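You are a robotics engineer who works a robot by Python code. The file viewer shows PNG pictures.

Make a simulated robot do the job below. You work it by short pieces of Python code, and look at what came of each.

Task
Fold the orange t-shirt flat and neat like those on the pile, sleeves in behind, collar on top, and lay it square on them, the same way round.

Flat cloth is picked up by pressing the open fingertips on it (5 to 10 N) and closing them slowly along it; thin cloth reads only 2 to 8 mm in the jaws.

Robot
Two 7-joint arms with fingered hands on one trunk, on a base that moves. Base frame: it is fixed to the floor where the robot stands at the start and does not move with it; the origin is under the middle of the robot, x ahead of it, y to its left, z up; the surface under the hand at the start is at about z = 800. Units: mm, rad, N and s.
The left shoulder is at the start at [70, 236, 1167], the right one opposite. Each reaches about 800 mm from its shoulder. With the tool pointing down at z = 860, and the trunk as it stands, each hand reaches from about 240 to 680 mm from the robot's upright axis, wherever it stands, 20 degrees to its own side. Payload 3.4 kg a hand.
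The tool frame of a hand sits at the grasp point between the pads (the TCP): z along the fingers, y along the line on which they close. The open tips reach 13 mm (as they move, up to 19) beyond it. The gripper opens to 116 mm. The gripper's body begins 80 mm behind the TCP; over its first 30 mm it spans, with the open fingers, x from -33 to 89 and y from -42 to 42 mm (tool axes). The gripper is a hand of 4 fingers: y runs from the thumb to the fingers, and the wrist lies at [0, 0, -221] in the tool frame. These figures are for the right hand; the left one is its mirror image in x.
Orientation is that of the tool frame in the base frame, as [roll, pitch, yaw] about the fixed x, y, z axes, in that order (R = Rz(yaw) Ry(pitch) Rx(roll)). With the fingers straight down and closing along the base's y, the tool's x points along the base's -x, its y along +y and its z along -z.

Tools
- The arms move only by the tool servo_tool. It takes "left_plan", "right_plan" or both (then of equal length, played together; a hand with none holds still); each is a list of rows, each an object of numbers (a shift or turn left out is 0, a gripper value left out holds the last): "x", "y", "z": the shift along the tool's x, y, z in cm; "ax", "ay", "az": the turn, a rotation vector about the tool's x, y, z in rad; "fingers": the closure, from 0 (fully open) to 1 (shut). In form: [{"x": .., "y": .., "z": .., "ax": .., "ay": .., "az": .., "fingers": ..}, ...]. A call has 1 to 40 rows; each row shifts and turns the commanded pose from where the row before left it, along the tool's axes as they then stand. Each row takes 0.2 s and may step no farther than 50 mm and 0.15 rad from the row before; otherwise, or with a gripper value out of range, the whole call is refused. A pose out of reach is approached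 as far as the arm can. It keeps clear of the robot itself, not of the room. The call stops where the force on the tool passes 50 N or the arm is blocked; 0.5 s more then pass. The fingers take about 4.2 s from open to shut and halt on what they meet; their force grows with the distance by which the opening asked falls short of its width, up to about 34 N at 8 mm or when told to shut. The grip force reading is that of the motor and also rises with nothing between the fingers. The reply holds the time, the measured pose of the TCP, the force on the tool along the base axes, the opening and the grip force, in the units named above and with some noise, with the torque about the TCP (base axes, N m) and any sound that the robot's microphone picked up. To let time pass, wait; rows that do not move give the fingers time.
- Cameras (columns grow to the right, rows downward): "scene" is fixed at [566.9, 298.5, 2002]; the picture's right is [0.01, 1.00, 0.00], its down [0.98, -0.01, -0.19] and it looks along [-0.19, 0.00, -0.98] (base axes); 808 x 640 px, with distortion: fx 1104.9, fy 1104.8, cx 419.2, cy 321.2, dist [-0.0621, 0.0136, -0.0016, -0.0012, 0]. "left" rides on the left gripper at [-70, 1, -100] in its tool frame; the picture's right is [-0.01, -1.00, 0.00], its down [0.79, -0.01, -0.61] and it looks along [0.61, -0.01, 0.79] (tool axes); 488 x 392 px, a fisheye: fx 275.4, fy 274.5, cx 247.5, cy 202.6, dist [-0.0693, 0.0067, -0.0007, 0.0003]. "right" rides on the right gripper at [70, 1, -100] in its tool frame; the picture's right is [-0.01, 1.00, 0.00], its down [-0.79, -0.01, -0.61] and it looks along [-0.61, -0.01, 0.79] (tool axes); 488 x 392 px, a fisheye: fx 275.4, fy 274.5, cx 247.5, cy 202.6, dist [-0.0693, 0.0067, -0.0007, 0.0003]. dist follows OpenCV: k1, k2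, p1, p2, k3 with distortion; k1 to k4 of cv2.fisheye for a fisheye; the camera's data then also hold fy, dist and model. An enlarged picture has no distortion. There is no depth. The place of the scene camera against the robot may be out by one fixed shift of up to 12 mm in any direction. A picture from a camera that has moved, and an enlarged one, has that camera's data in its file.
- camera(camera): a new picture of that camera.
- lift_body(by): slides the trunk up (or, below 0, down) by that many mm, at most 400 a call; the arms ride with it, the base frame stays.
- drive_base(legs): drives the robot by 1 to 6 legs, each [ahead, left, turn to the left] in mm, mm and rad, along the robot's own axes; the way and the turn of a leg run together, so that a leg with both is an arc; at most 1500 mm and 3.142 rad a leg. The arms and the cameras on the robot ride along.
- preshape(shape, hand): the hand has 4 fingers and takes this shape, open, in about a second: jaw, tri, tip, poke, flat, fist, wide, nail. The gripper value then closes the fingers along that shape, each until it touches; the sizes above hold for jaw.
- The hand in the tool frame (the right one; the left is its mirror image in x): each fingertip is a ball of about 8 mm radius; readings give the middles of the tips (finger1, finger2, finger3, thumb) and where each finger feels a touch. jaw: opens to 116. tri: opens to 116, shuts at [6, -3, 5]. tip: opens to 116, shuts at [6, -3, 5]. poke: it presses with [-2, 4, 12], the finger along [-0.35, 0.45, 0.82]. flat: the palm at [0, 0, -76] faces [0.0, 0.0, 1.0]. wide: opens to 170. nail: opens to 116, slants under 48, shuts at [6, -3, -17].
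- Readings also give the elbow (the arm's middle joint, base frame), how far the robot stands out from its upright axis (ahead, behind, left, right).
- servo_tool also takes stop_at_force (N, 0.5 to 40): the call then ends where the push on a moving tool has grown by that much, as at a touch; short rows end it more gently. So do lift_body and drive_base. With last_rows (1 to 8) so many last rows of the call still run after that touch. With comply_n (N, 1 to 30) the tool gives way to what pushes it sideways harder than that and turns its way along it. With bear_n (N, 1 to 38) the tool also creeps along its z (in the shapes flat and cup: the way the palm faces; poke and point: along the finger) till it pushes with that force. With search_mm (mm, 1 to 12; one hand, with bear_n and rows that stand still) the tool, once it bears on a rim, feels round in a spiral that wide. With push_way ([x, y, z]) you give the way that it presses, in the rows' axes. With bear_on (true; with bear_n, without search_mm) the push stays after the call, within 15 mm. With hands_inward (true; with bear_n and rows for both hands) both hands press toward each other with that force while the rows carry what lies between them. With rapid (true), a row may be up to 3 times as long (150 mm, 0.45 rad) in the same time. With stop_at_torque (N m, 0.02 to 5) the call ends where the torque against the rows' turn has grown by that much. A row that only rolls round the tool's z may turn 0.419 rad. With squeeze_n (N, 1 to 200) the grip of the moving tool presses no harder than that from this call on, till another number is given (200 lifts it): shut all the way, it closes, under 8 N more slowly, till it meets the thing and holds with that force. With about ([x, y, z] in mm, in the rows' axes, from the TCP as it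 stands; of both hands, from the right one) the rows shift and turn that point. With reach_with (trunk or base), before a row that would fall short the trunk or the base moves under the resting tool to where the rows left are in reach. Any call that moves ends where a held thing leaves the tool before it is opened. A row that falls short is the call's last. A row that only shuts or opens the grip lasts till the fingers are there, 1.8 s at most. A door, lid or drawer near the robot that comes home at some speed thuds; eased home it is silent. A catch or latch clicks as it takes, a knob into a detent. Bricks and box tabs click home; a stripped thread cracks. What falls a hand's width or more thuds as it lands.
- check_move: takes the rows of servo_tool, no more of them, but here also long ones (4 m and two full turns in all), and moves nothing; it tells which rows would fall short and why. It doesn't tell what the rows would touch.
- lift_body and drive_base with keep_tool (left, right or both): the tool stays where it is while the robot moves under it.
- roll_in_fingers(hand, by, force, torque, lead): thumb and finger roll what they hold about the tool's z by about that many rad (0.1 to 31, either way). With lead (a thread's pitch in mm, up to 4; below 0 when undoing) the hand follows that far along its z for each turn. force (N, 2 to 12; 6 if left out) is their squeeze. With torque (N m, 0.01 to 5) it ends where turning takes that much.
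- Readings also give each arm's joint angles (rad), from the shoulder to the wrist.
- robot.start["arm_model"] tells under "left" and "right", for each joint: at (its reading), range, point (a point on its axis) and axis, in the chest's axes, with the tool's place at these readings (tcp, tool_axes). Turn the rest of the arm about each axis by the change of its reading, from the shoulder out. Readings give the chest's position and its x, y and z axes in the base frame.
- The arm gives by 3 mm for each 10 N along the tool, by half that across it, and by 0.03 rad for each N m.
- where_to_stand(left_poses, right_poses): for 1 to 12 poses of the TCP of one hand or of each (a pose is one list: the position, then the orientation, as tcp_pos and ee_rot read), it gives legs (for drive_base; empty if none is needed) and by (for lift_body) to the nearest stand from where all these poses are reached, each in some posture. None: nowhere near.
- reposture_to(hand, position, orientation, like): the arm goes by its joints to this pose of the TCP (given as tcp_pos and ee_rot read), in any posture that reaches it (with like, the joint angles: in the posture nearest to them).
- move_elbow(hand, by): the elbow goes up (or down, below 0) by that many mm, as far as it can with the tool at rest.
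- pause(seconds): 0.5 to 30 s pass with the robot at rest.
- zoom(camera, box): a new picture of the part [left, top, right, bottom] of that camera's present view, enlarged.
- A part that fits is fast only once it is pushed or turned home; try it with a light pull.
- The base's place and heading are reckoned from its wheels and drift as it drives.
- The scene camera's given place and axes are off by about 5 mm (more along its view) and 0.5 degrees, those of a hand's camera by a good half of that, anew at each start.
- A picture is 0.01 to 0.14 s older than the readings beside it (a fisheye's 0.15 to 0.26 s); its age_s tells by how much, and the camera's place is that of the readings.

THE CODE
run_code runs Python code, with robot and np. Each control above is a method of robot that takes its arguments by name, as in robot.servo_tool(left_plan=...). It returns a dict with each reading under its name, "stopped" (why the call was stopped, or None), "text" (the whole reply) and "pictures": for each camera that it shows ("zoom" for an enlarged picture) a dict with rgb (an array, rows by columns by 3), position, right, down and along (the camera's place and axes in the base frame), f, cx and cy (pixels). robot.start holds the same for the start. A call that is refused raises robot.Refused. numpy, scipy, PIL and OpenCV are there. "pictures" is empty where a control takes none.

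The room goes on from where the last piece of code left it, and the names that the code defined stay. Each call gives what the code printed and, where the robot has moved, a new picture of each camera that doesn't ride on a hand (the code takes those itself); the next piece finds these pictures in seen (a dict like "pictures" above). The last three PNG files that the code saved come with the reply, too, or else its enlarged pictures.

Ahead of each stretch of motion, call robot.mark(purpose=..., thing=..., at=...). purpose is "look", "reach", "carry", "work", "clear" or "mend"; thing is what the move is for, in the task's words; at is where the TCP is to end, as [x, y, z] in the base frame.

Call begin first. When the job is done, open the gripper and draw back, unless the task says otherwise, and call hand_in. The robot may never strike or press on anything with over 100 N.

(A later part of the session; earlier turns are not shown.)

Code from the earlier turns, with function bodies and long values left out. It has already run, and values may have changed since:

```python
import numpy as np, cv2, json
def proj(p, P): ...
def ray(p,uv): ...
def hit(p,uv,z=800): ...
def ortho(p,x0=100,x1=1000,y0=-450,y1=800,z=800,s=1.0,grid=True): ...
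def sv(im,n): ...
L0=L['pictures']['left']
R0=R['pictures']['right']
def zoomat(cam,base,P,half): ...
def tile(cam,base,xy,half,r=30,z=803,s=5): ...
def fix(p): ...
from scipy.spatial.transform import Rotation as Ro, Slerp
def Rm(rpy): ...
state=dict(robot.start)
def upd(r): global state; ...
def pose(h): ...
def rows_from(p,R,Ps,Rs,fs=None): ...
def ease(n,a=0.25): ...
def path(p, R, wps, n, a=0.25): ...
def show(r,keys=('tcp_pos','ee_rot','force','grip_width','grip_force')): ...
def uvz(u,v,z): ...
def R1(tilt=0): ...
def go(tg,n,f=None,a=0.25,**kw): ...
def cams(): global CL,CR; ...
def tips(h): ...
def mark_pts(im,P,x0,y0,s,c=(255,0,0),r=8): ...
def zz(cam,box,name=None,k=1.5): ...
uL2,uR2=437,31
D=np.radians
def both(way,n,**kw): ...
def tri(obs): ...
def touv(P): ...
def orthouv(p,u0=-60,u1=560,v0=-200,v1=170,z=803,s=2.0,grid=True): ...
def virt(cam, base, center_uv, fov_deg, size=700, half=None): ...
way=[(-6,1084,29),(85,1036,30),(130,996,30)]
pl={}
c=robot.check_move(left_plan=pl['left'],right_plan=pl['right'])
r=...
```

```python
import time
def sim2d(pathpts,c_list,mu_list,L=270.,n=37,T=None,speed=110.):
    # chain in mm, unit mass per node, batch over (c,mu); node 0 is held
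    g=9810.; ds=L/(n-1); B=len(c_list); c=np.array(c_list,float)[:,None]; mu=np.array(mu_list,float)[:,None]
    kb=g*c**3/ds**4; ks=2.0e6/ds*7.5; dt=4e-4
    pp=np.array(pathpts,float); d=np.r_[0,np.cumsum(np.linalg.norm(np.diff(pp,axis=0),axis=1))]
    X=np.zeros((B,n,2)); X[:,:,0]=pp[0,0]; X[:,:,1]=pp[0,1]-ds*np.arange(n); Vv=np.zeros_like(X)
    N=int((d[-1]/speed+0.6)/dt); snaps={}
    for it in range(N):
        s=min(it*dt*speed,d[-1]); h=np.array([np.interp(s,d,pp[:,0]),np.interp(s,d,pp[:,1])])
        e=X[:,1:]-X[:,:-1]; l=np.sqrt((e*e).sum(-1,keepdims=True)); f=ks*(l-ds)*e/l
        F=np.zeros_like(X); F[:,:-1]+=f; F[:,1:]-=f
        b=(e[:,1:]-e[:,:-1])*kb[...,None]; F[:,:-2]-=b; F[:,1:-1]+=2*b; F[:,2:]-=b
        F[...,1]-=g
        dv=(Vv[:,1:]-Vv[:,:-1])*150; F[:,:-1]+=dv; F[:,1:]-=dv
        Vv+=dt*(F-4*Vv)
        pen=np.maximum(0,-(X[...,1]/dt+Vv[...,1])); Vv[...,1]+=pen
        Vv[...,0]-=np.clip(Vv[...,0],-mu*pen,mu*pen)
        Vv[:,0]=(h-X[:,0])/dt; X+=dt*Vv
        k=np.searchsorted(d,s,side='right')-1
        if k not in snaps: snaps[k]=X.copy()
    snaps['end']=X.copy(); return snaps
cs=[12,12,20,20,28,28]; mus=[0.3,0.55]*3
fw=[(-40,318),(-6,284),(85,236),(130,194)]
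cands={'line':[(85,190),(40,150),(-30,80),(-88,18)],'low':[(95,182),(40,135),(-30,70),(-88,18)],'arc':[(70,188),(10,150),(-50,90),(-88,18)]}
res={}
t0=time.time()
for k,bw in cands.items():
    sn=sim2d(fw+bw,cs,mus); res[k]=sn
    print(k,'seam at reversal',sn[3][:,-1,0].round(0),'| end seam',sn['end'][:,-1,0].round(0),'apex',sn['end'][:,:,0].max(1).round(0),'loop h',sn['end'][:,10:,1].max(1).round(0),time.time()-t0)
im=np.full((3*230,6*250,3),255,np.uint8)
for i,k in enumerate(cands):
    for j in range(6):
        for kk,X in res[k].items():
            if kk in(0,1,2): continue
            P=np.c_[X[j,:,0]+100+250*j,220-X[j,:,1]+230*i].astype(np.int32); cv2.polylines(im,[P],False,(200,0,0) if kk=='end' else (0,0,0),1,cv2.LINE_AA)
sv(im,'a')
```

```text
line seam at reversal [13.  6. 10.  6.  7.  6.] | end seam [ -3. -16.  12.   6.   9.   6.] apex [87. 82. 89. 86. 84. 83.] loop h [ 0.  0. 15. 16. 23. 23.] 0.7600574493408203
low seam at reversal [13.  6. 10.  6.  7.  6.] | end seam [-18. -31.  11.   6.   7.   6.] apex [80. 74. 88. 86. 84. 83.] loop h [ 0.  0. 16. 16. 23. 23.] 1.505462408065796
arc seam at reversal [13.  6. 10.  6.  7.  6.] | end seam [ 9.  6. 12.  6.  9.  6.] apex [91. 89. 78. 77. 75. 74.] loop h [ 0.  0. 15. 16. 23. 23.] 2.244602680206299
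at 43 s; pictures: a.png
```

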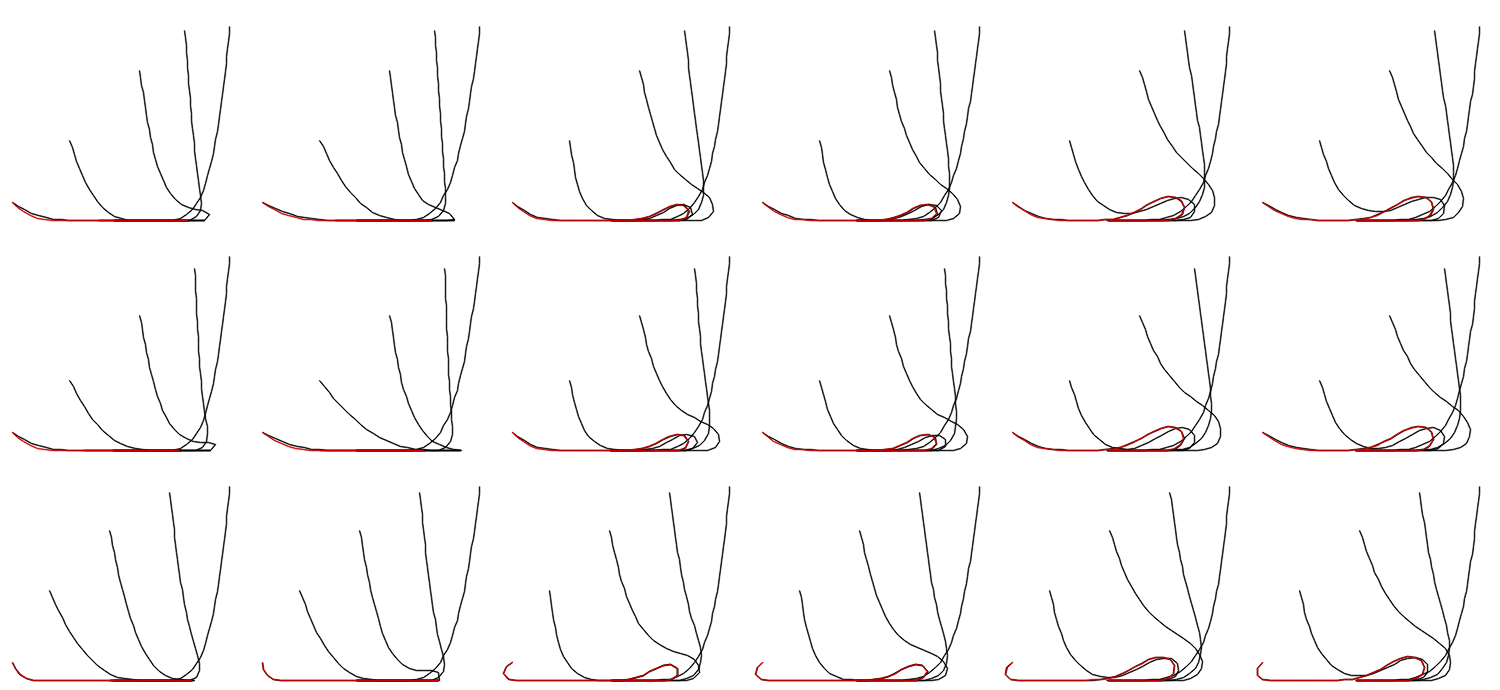

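```python
def both2(wl,wr,n,**kw):
    return go({'left':[(uvz(uL2,v,z),R1(D(t))) for v,z,t in wl],'right':[(uvz(uR2,v,z),R1(D(t))) for v,z,t in wr]},n,**kw)
robot.mark(purpose='work',thing='orange t-shirt',at=uvz(uR2,-80,830).tolist())
r=both2([(108,974,30),(32,936,30)],[(102,974,30),(24,936,30)],10,a=0.3); show(r); cams()
a=virt('left',CL,(140,150),50); b=virt('right',CR,(330,120),50)
sv(np.hstack([a,b]),'a')
```

```text
t 45.7 stopped None
left {'tcp_pos': [509.7, 437.5, 935.9], 'ee_rot': [-2.614, 0.002, -1.483], 'force': [1.5, -0.6, -0.2], 'grip_width': 11.1, 'grip_force': 33.7}
right {'tcp_pos': [537.3, 32.5, 936.1], 'ee_rot': [-2.616, 0.002, -1.484], 'force': [0.2, 0.2, 0.0], 'grip_width': 11.1, 'grip_force': 33.9}
at 46 s; pictures: scene, hands.png, a.png
```

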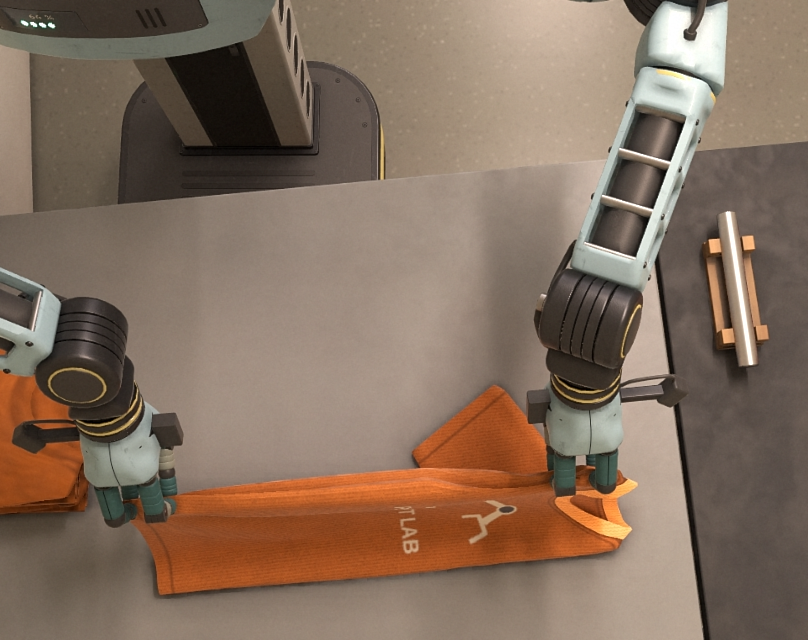

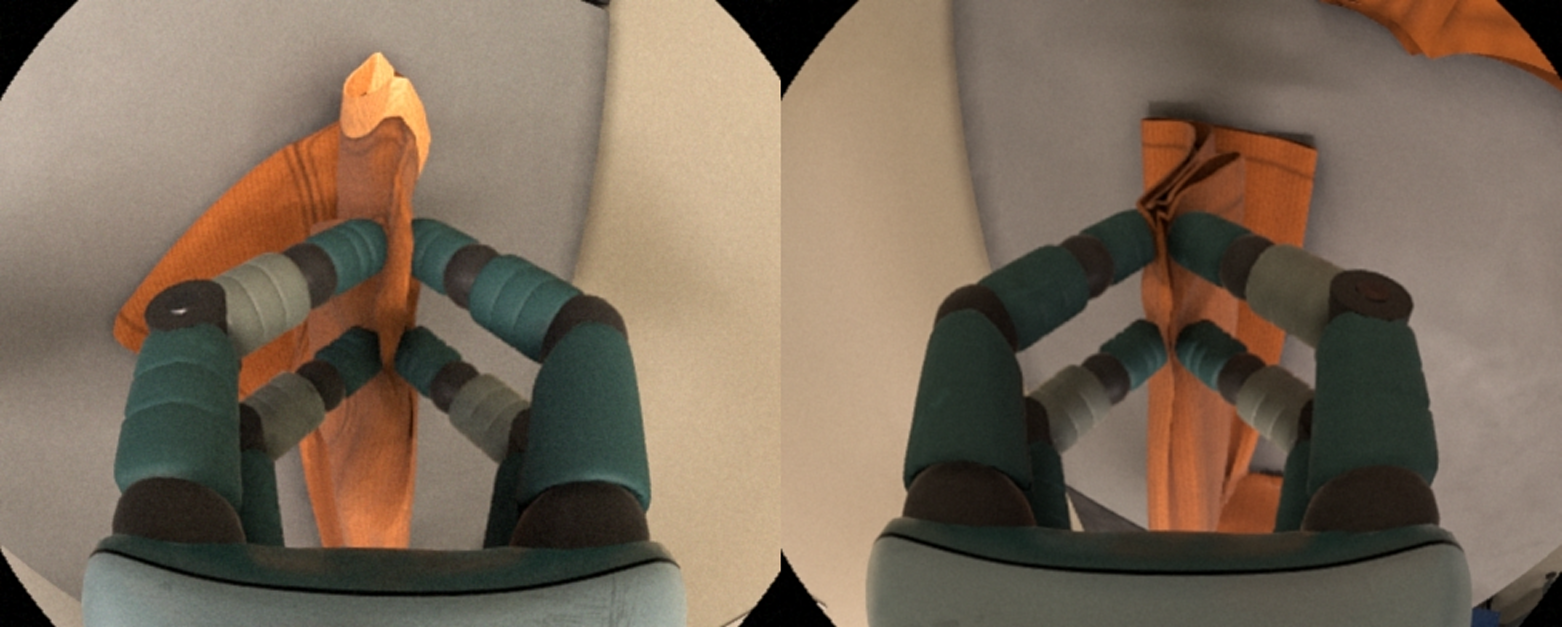

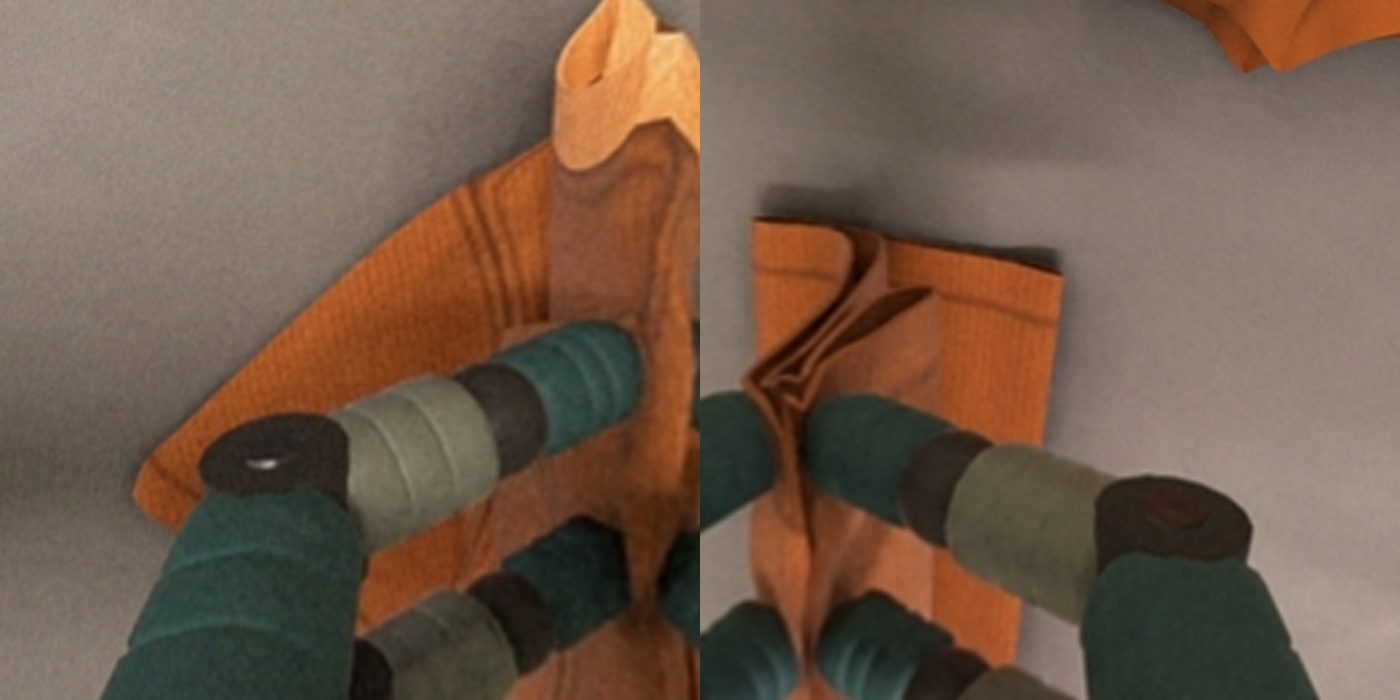

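```python
S=fix(robot.camera(camera='scene')['pictures']['scene']); sv(orthouv(S,z=812),'a')
a=virt('left',CL,(195,265),26); b=virt('right',CR,(285,285),26)
sv(np.hstack([a,b]),'b')
print('hem fold',touv(hit(CR,[((1143-781)/1.6,120/1.6)],812)),'hem seam',touv(hit(CR,[((1316-781)/1.6,150/1.6)],804)))
```

```text
hem fold [[  5.8 117.3 812. ]] hem seam [[ 11.1  18.5 804. ]]
at 46 s; pictures: a.png, b.png
```

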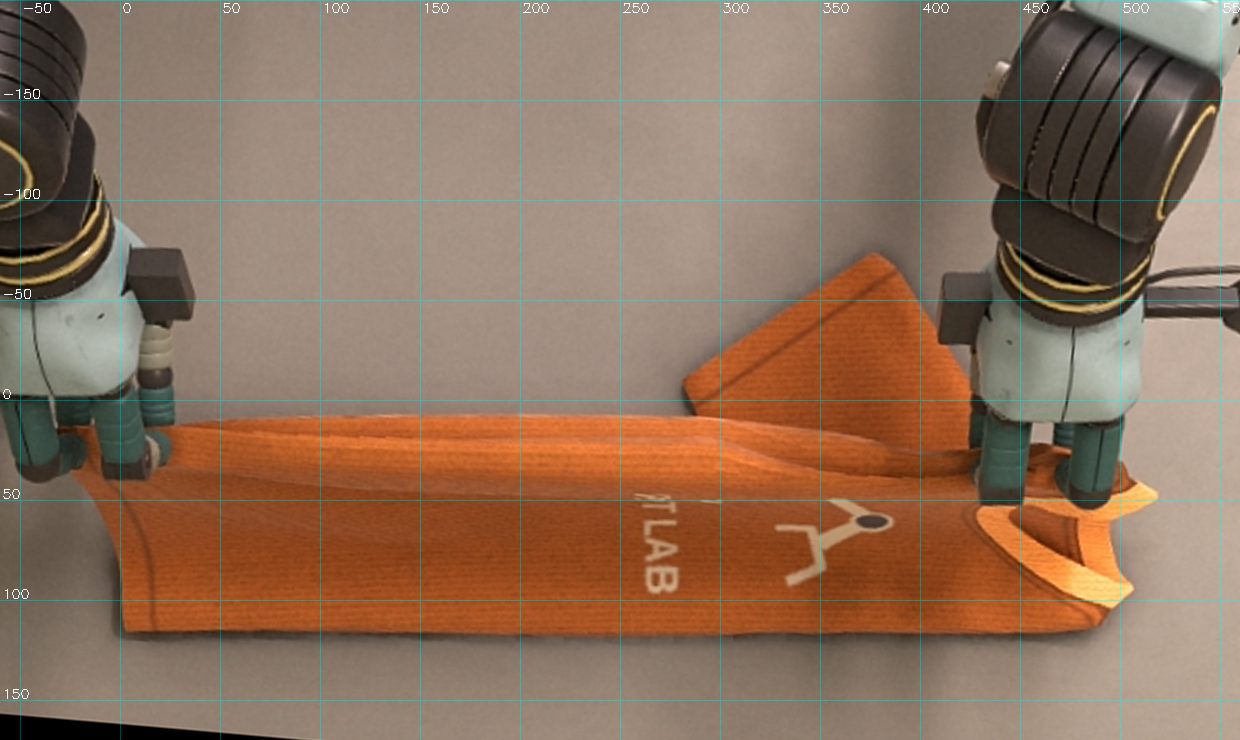

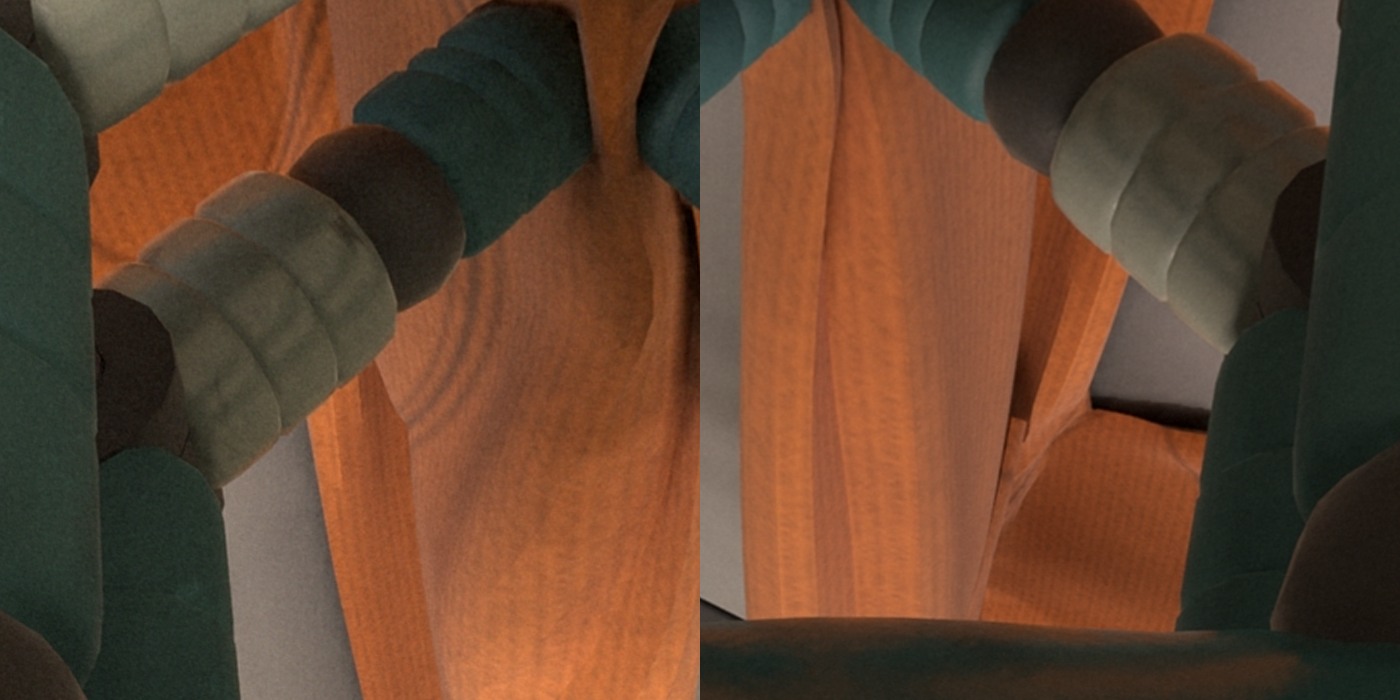

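```python
robot.mark(purpose='work',thing='orange t-shirt',at=uvz(uR2,-92,828).tolist())
r=both2([(-16,880,30),(-50,848,30),(-82,830,30)],[(-24,880,30),(-58,848,30),(-92,828,30)],13,a=0.3); show(r); cams()
S=fix(robot.camera(camera='scene')['pictures']['scene']); sv(orthouv(S,z=812),'a')
```

```text
t 49.2 stopped None
left {'tcp_pos': [395.5, 427.6, 830.5], 'ee_rot': [-2.623, 0.002, -1.482], 'force': [1.1, -0.6, -0.3], 'grip_width': 11.1, 'grip_force': 34.1}
right {'tcp_pos': [421.3, 22.7, 827.5], 'ee_rot': [-2.618, 0.002, -1.484], 'force': [0.8, -0.1, 0.4], 'grip_width': 11.1, 'grip_force': 34.0}
at 49 s; pictures: scene, hands.png, a.png
```

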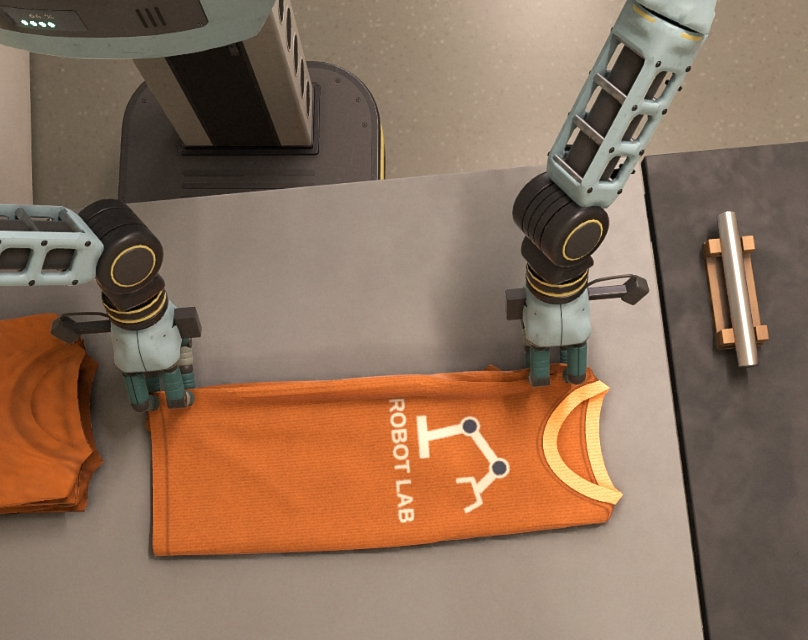

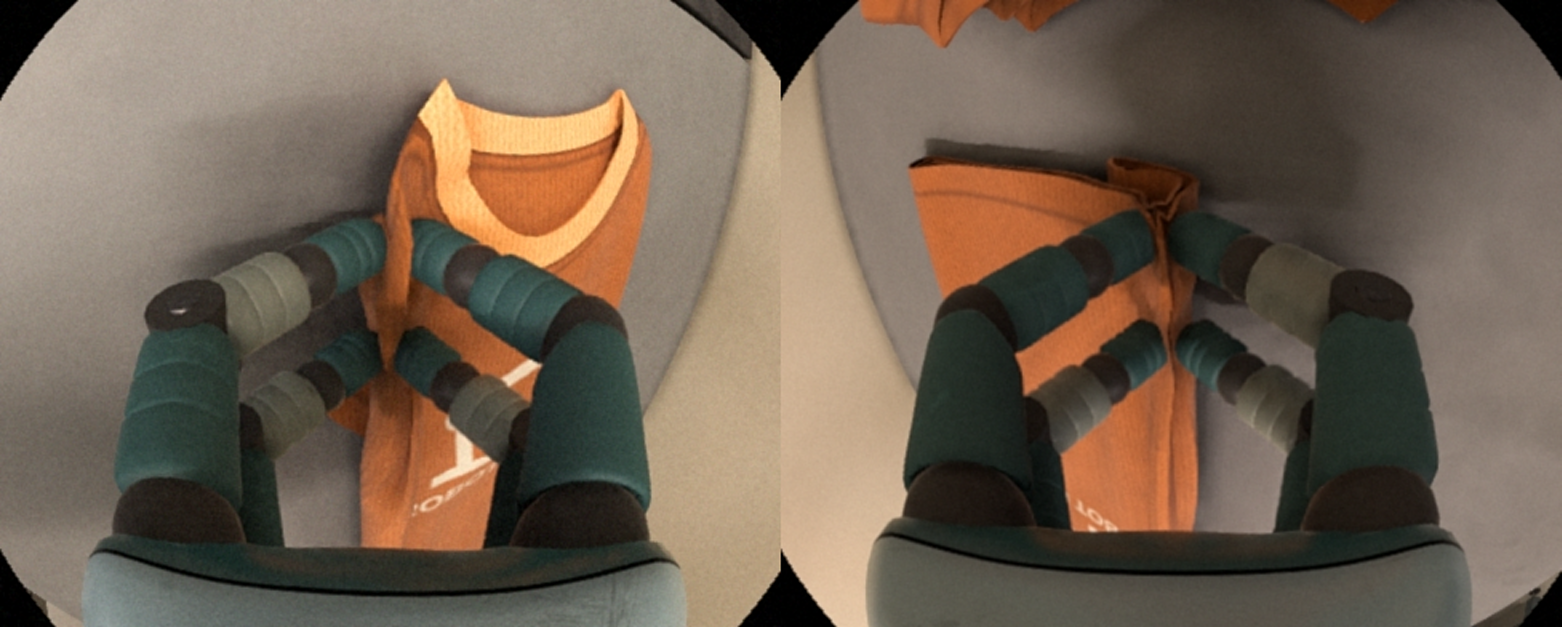

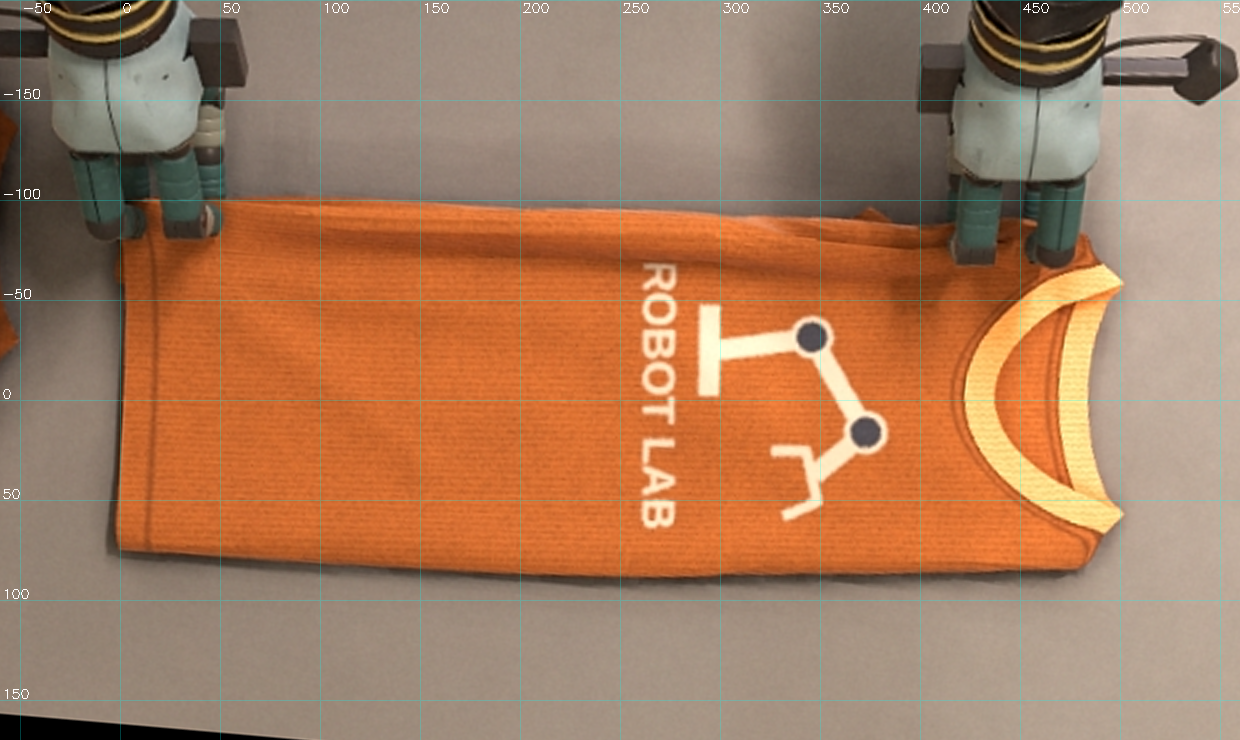

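```python
Za,a=zz('scene',[0,40,200,240],'a',1.2)
print('floor line',touv(hit(S,[(30,70),(31,130),(32,205)],0)))
# panoramas from the first hand pictures
def pano(p,az0,az1,el0=-90,el1=10,s=7):
    az=np.radians(np.linspace(az0,az1,abs(az1-az0)*s)); el=np.radians(np.linspace(el1,el0,(el1-el0)*s))
    A,E=np.meshgrid(az,el); d=np.stack([np.cos(E)*np.cos(A),np.cos(E)*np.sin(A),np.sin(E)],-1)
    uv=proj(p,p['position']+100*d).astype(np.float32); return cv2.remap(p['rgb'],uv[...,0],uv[...,1],cv2.INTER_CUBIC)
sv(np.vstack([pano(R0,-10,-190,-70,0),pano(L0,-10,-190,-70,0)]),'b')
sv(virt('left',CL,(150,310),60,900),'c')
```

```text
floor line [[-390.4 -874.5    0. ]
 [-391.  -750.4    0. ]
 [-392.5 -599.6    0. ]]
at 49 s; pictures: a.png, b.png, c.png
```

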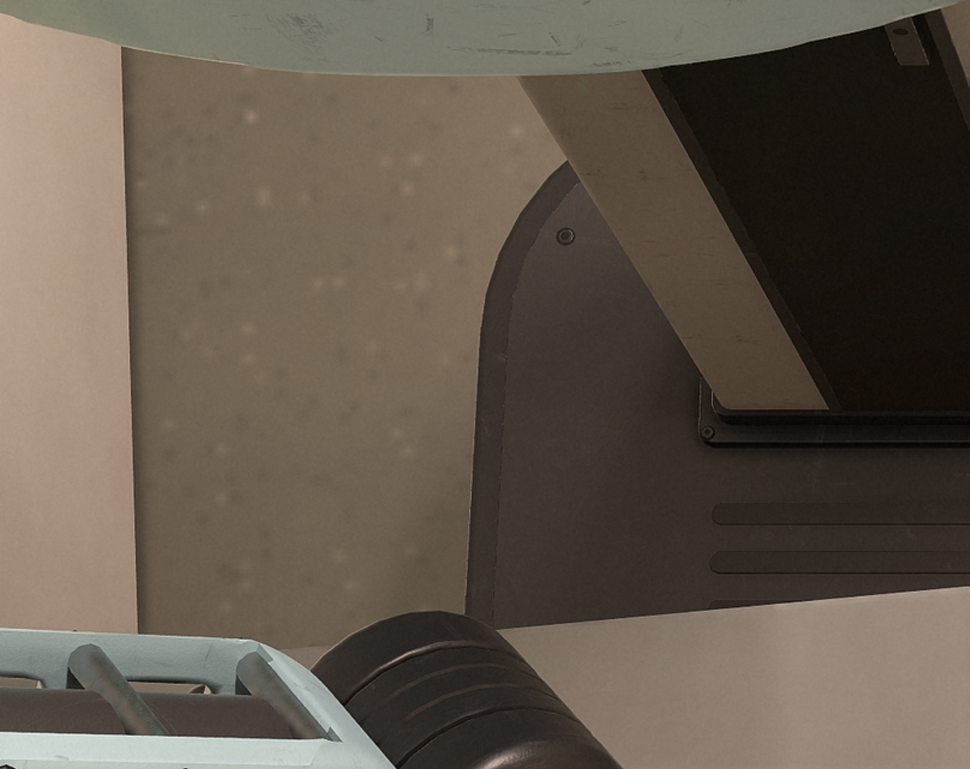

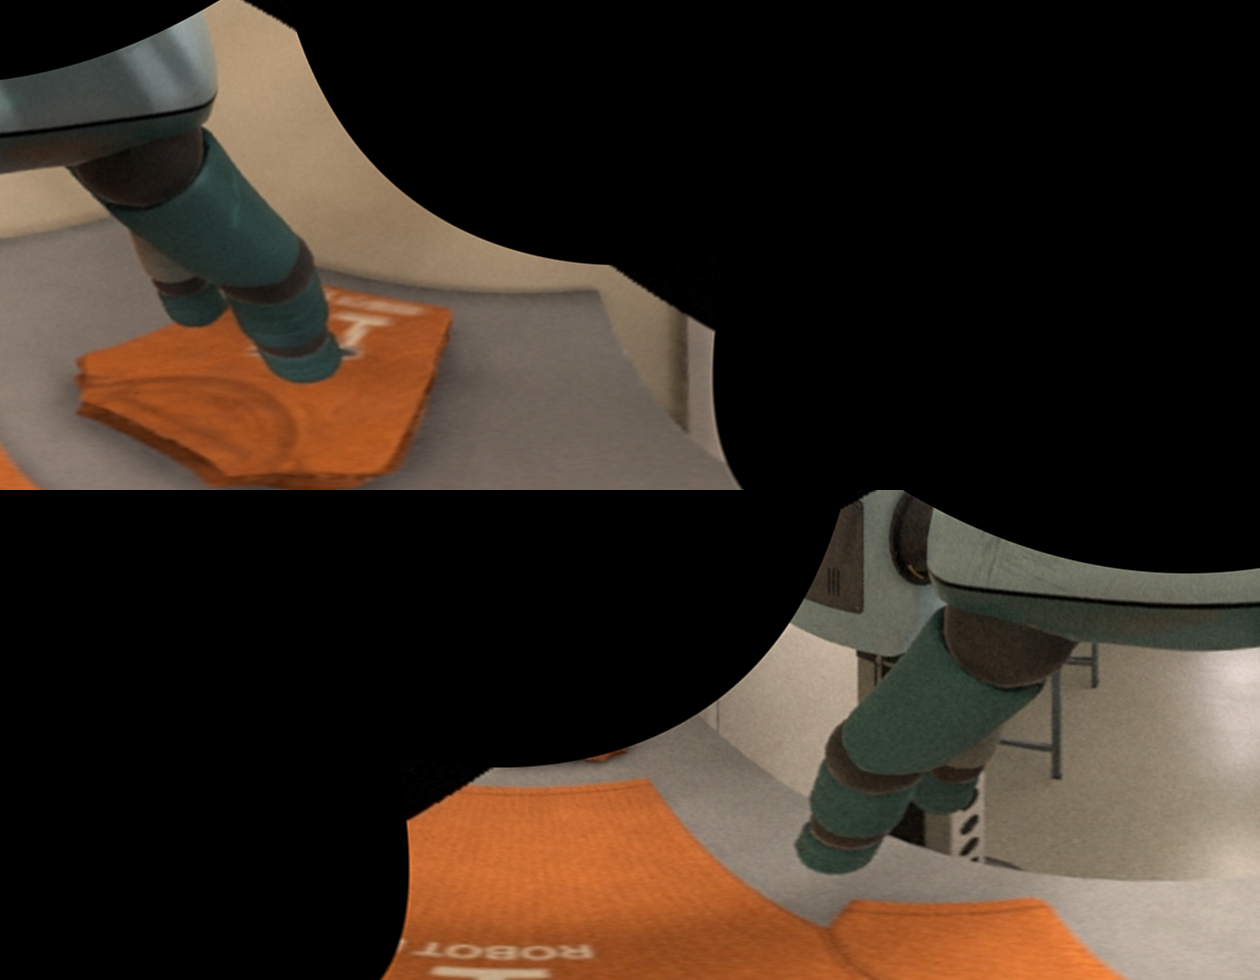

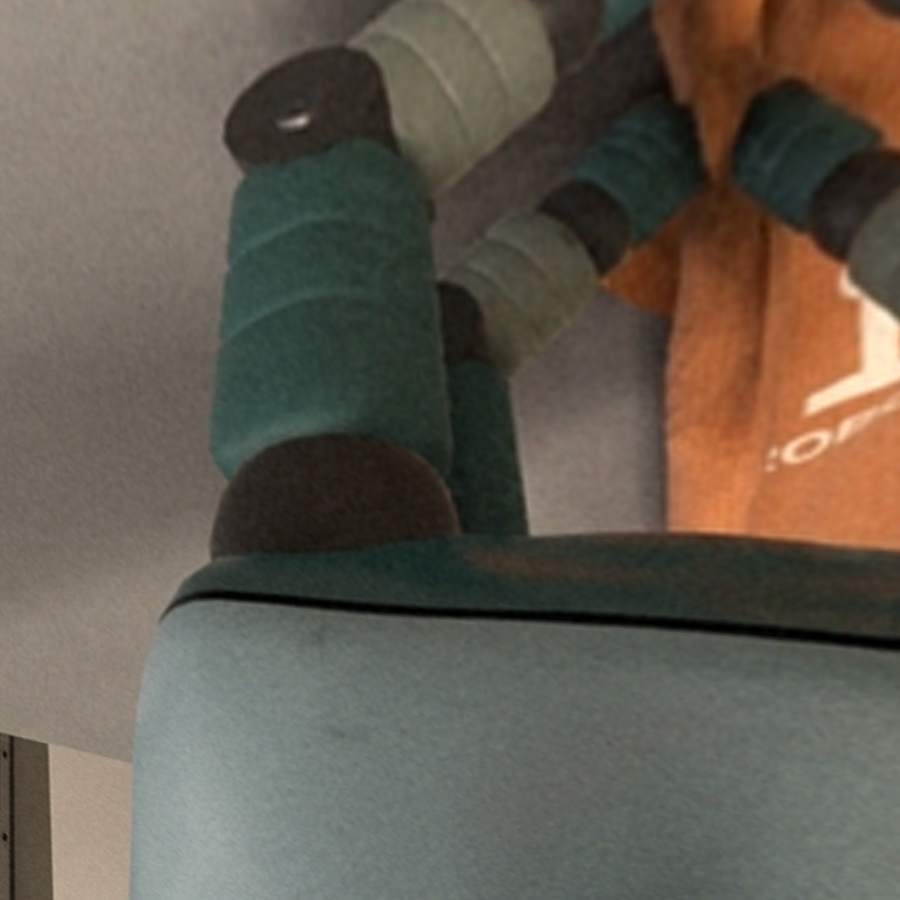

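```python
robot.mark(purpose='clear',thing='orange t-shirt',at=uvz(uR2,-130,880).tolist())
pl={}
for h,u,v0,z0 in(('left',uL2,-82,830),('right',uR2,-92,828)):
    p,R=pose(h)
    W=[(v0-1,z0-0.5,34,None),(v0-2.5,z0-1,39,None),(v0-3,z0-1,42,None)]
    W+=[(v0-3,z0-1+0.3*i,42,0.70) for i in range(7)]
    W+=[(v0-3-d*0.62,z0+1+d*0.78,42-d*0.12,0.66) for d in(4,12,24,40,56,68,74)]
    pl[h+'_plan']=rows_from(p,R,[uvz(u,w[0],w[1]) for w in W],[R1(D(w[2])) for w in W],[w[3] for w in W])
c=robot.check_move(**pl); print(c['text'])
if c['text'].startswith('every row'):
    r=upd(robot.servo_tool(**pl)); print(r['text']); cams()
    S=fix(robot.camera(camera='scene')['pictures']['scene']); sv(orthouv(S,z=810),'a')
```

```text
every row is in reach
left fingertips at the last pose, as now bent (base frame): [[342.0, 442.0, 883.0], [345.0, 405.0, 882.0], [358.0, 406.0, 890.0], [355.0, 443.0, 892.0]]
right fingertips at the last pose, as now bent (base frame): [[369.0, -2.0, 882.0], [365.0, 36.0, 880.0], [379.0, 37.0, 889.0], [384.0, 0.0, 889.0]]
clock: 54.4
left_tcp_pos: [346.9, 423.5, 888.0]
left_ee_rot: [-2.559, 0.0, -1.48]
left_force: [1.5, -0.1, -0.6]
left_ft_torque: [0.02, 0.17, 0.02]
left_grip_width: 38.2
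left_grip_force: 0.1
left_shape: jaw
left_fingertips: [[-19.4, 27.0, 4.5], [19.0, 27.2, 5.3], [18.7, -27.3, 4.5], [-18.1, -28.4, 5.0]]
left_joint angles: [1.087, 2.108, -1.616, 2.45, -2.246, 0.609, 0.798]
left_elbow: [-33.0, 486.0, 1220.0]
right_tcp_pos: [372.7, 18.2, 887.0]
right_ee_rot: [-2.56, -0.002, -1.482]
right_force: [0.1, -0.9, -0.2]
right_ft_torque: [0.12, 0.01, 0.06]
right_grip_width: 39.4
right_grip_force: 0.1
right_shape: jaw
right_fingertips: [[19.2, 27.6, 4.9], [-18.8, 26.8, 4.9], [-19.3, -27.1, 4.1], [19.1, -26.5, 5.2]]
right_joint angles: [1.986, 0.024, -2.147, 2.19, -2.105, 1.183, 2.244]
right_elbow: [327.0, -219.0, 1263.0]
left joints allow a turn about the tool's z of: [4.712, -2.793]
right joints allow a turn about the tool's z of: [1.571, -2.094]
trunk travel left (down, up): [-673.0, 267.0]
robot x, y, heading: [0.6, 0.1, -0.003]
stands out: [410.0, 260.0, 550.0, 300.0]
chest position: [1.5, 1.8, 1167.1]
chest axes: [[1.0, -0.0001, -0.0013], [0.0001, 1.0, -0.0016], [0.0013, 0.0016, 1.0]]
at 54 s; pictures: scene, hands.png, a.png
```

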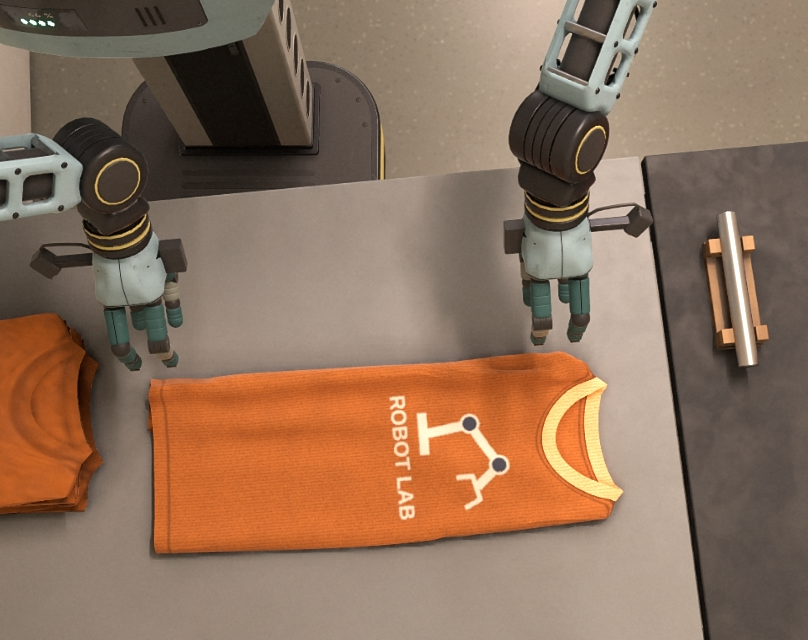

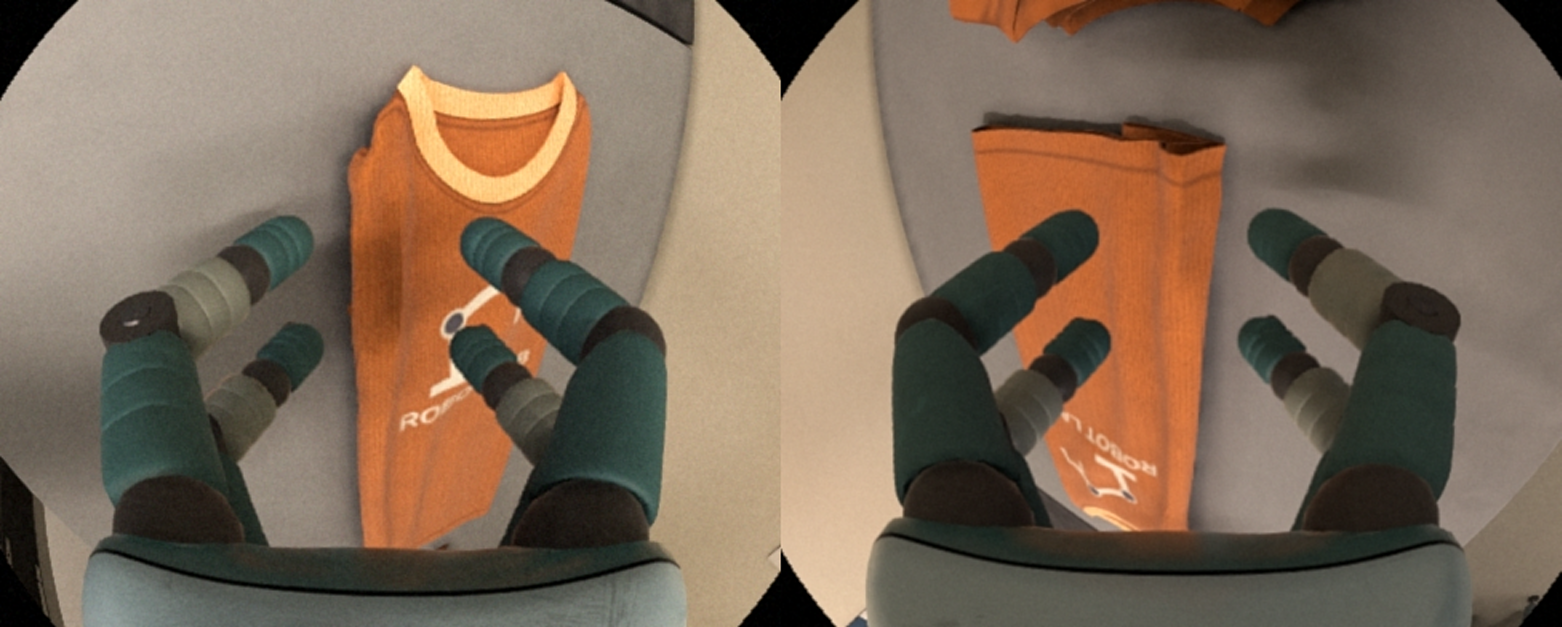

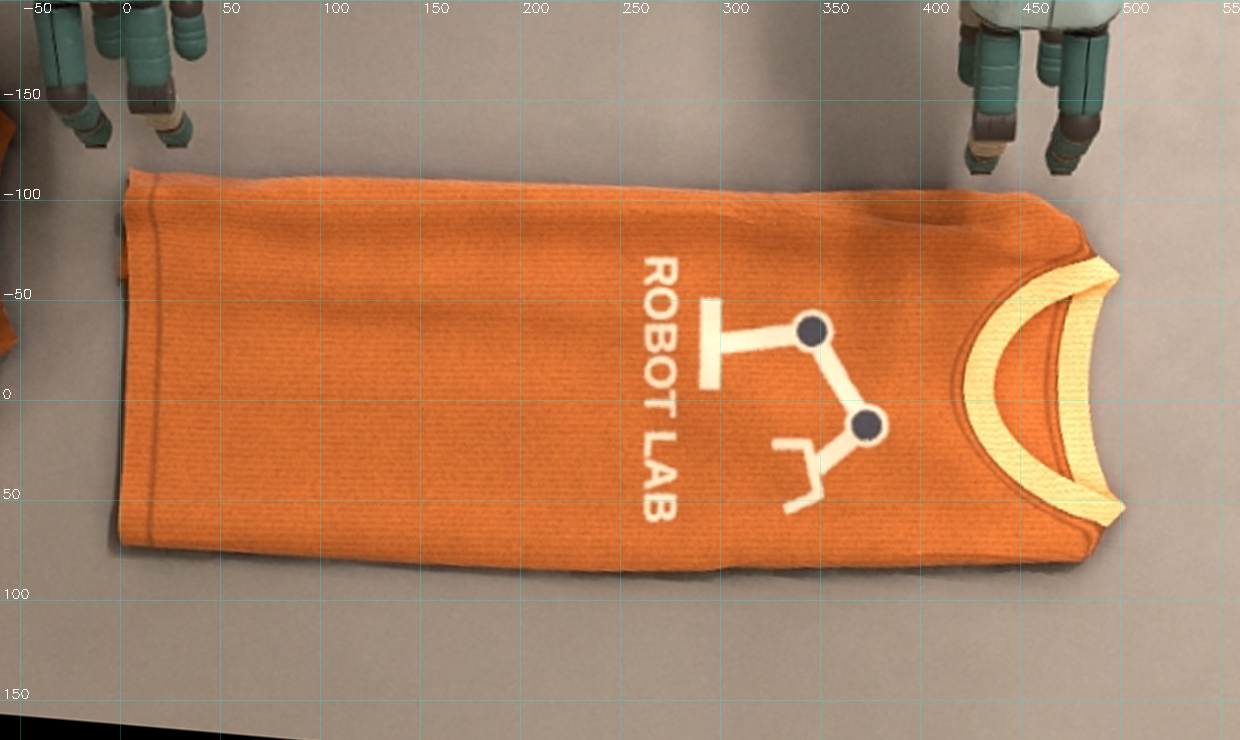

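```python
a=virt('left',CL,(270,95),50,750); b=virt('right',CR,(205,100),45,750)
sv(np.hstack([a,b]),'a')
a=virt('left',CL,(235,230),32,750); b=virt('right',CR,(235,260),32,750)
sv(np.hstack([a,b]),'b')
AM=robot.start['arm_model']
def fk(h,q):
    m=AM[h]; R=np.eye(3); t=np.zeros(3); pts=[];axs=[]
    for i in range(7):
        a=np.array(m['axis'][i]); a=a/np.linalg.norm(a); p=np.array(m['point'][i])
        pts.append(R@p+t); axs.append(R@a)
        Ri=Ro.from_rotvec(a*(q[i]-m['at'][i])).as_matrix()
        t=R@(p-Ri@p)+t; R=R@Ri
    return R@np.array(m['tcp'])+t, R@np.array(m['tool_axes']).T, np.array(pts), np.array(axs)
def chest(): return np.array(state['chest position']), np.array(state['chest axes']).T
c0,C0=chest()
for h in('left','right'):
    p,R,pts,_=fk(h,state[h+'_joint angles']); print(h,(C0@p+c0).round(1),pose(h)[0],np.abs(C0@R-pose(h)[1]).max().round(3)); print((pts@C0.T+c0).round(0))
```

```text
left [345.6 422.1 889.3] [346.9 423.5 888. ] 0.003
[[  69.  169. 1167.]
 [  69.  236. 1167.]
 [  32.  306. 1187.]
 [ -33.  486. 1220.]
 [  54.  480. 1169.]
 [ 224.  411. 1074.]
 [ 254.  414. 1028.]]
right [371.2  17.  887.8] [372.7  18.2 887. ] 0.002
[[  69. -169. 1167.]
 [  69. -236. 1167.]
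 [ 144. -238. 1200.]
 [ 326. -219. 1264.]
 [ 319. -138. 1203.]
 [ 250.    6. 1073.]
 [ 280.    9. 1027.]]
at 54 s; pictures: a.png, b.png
```

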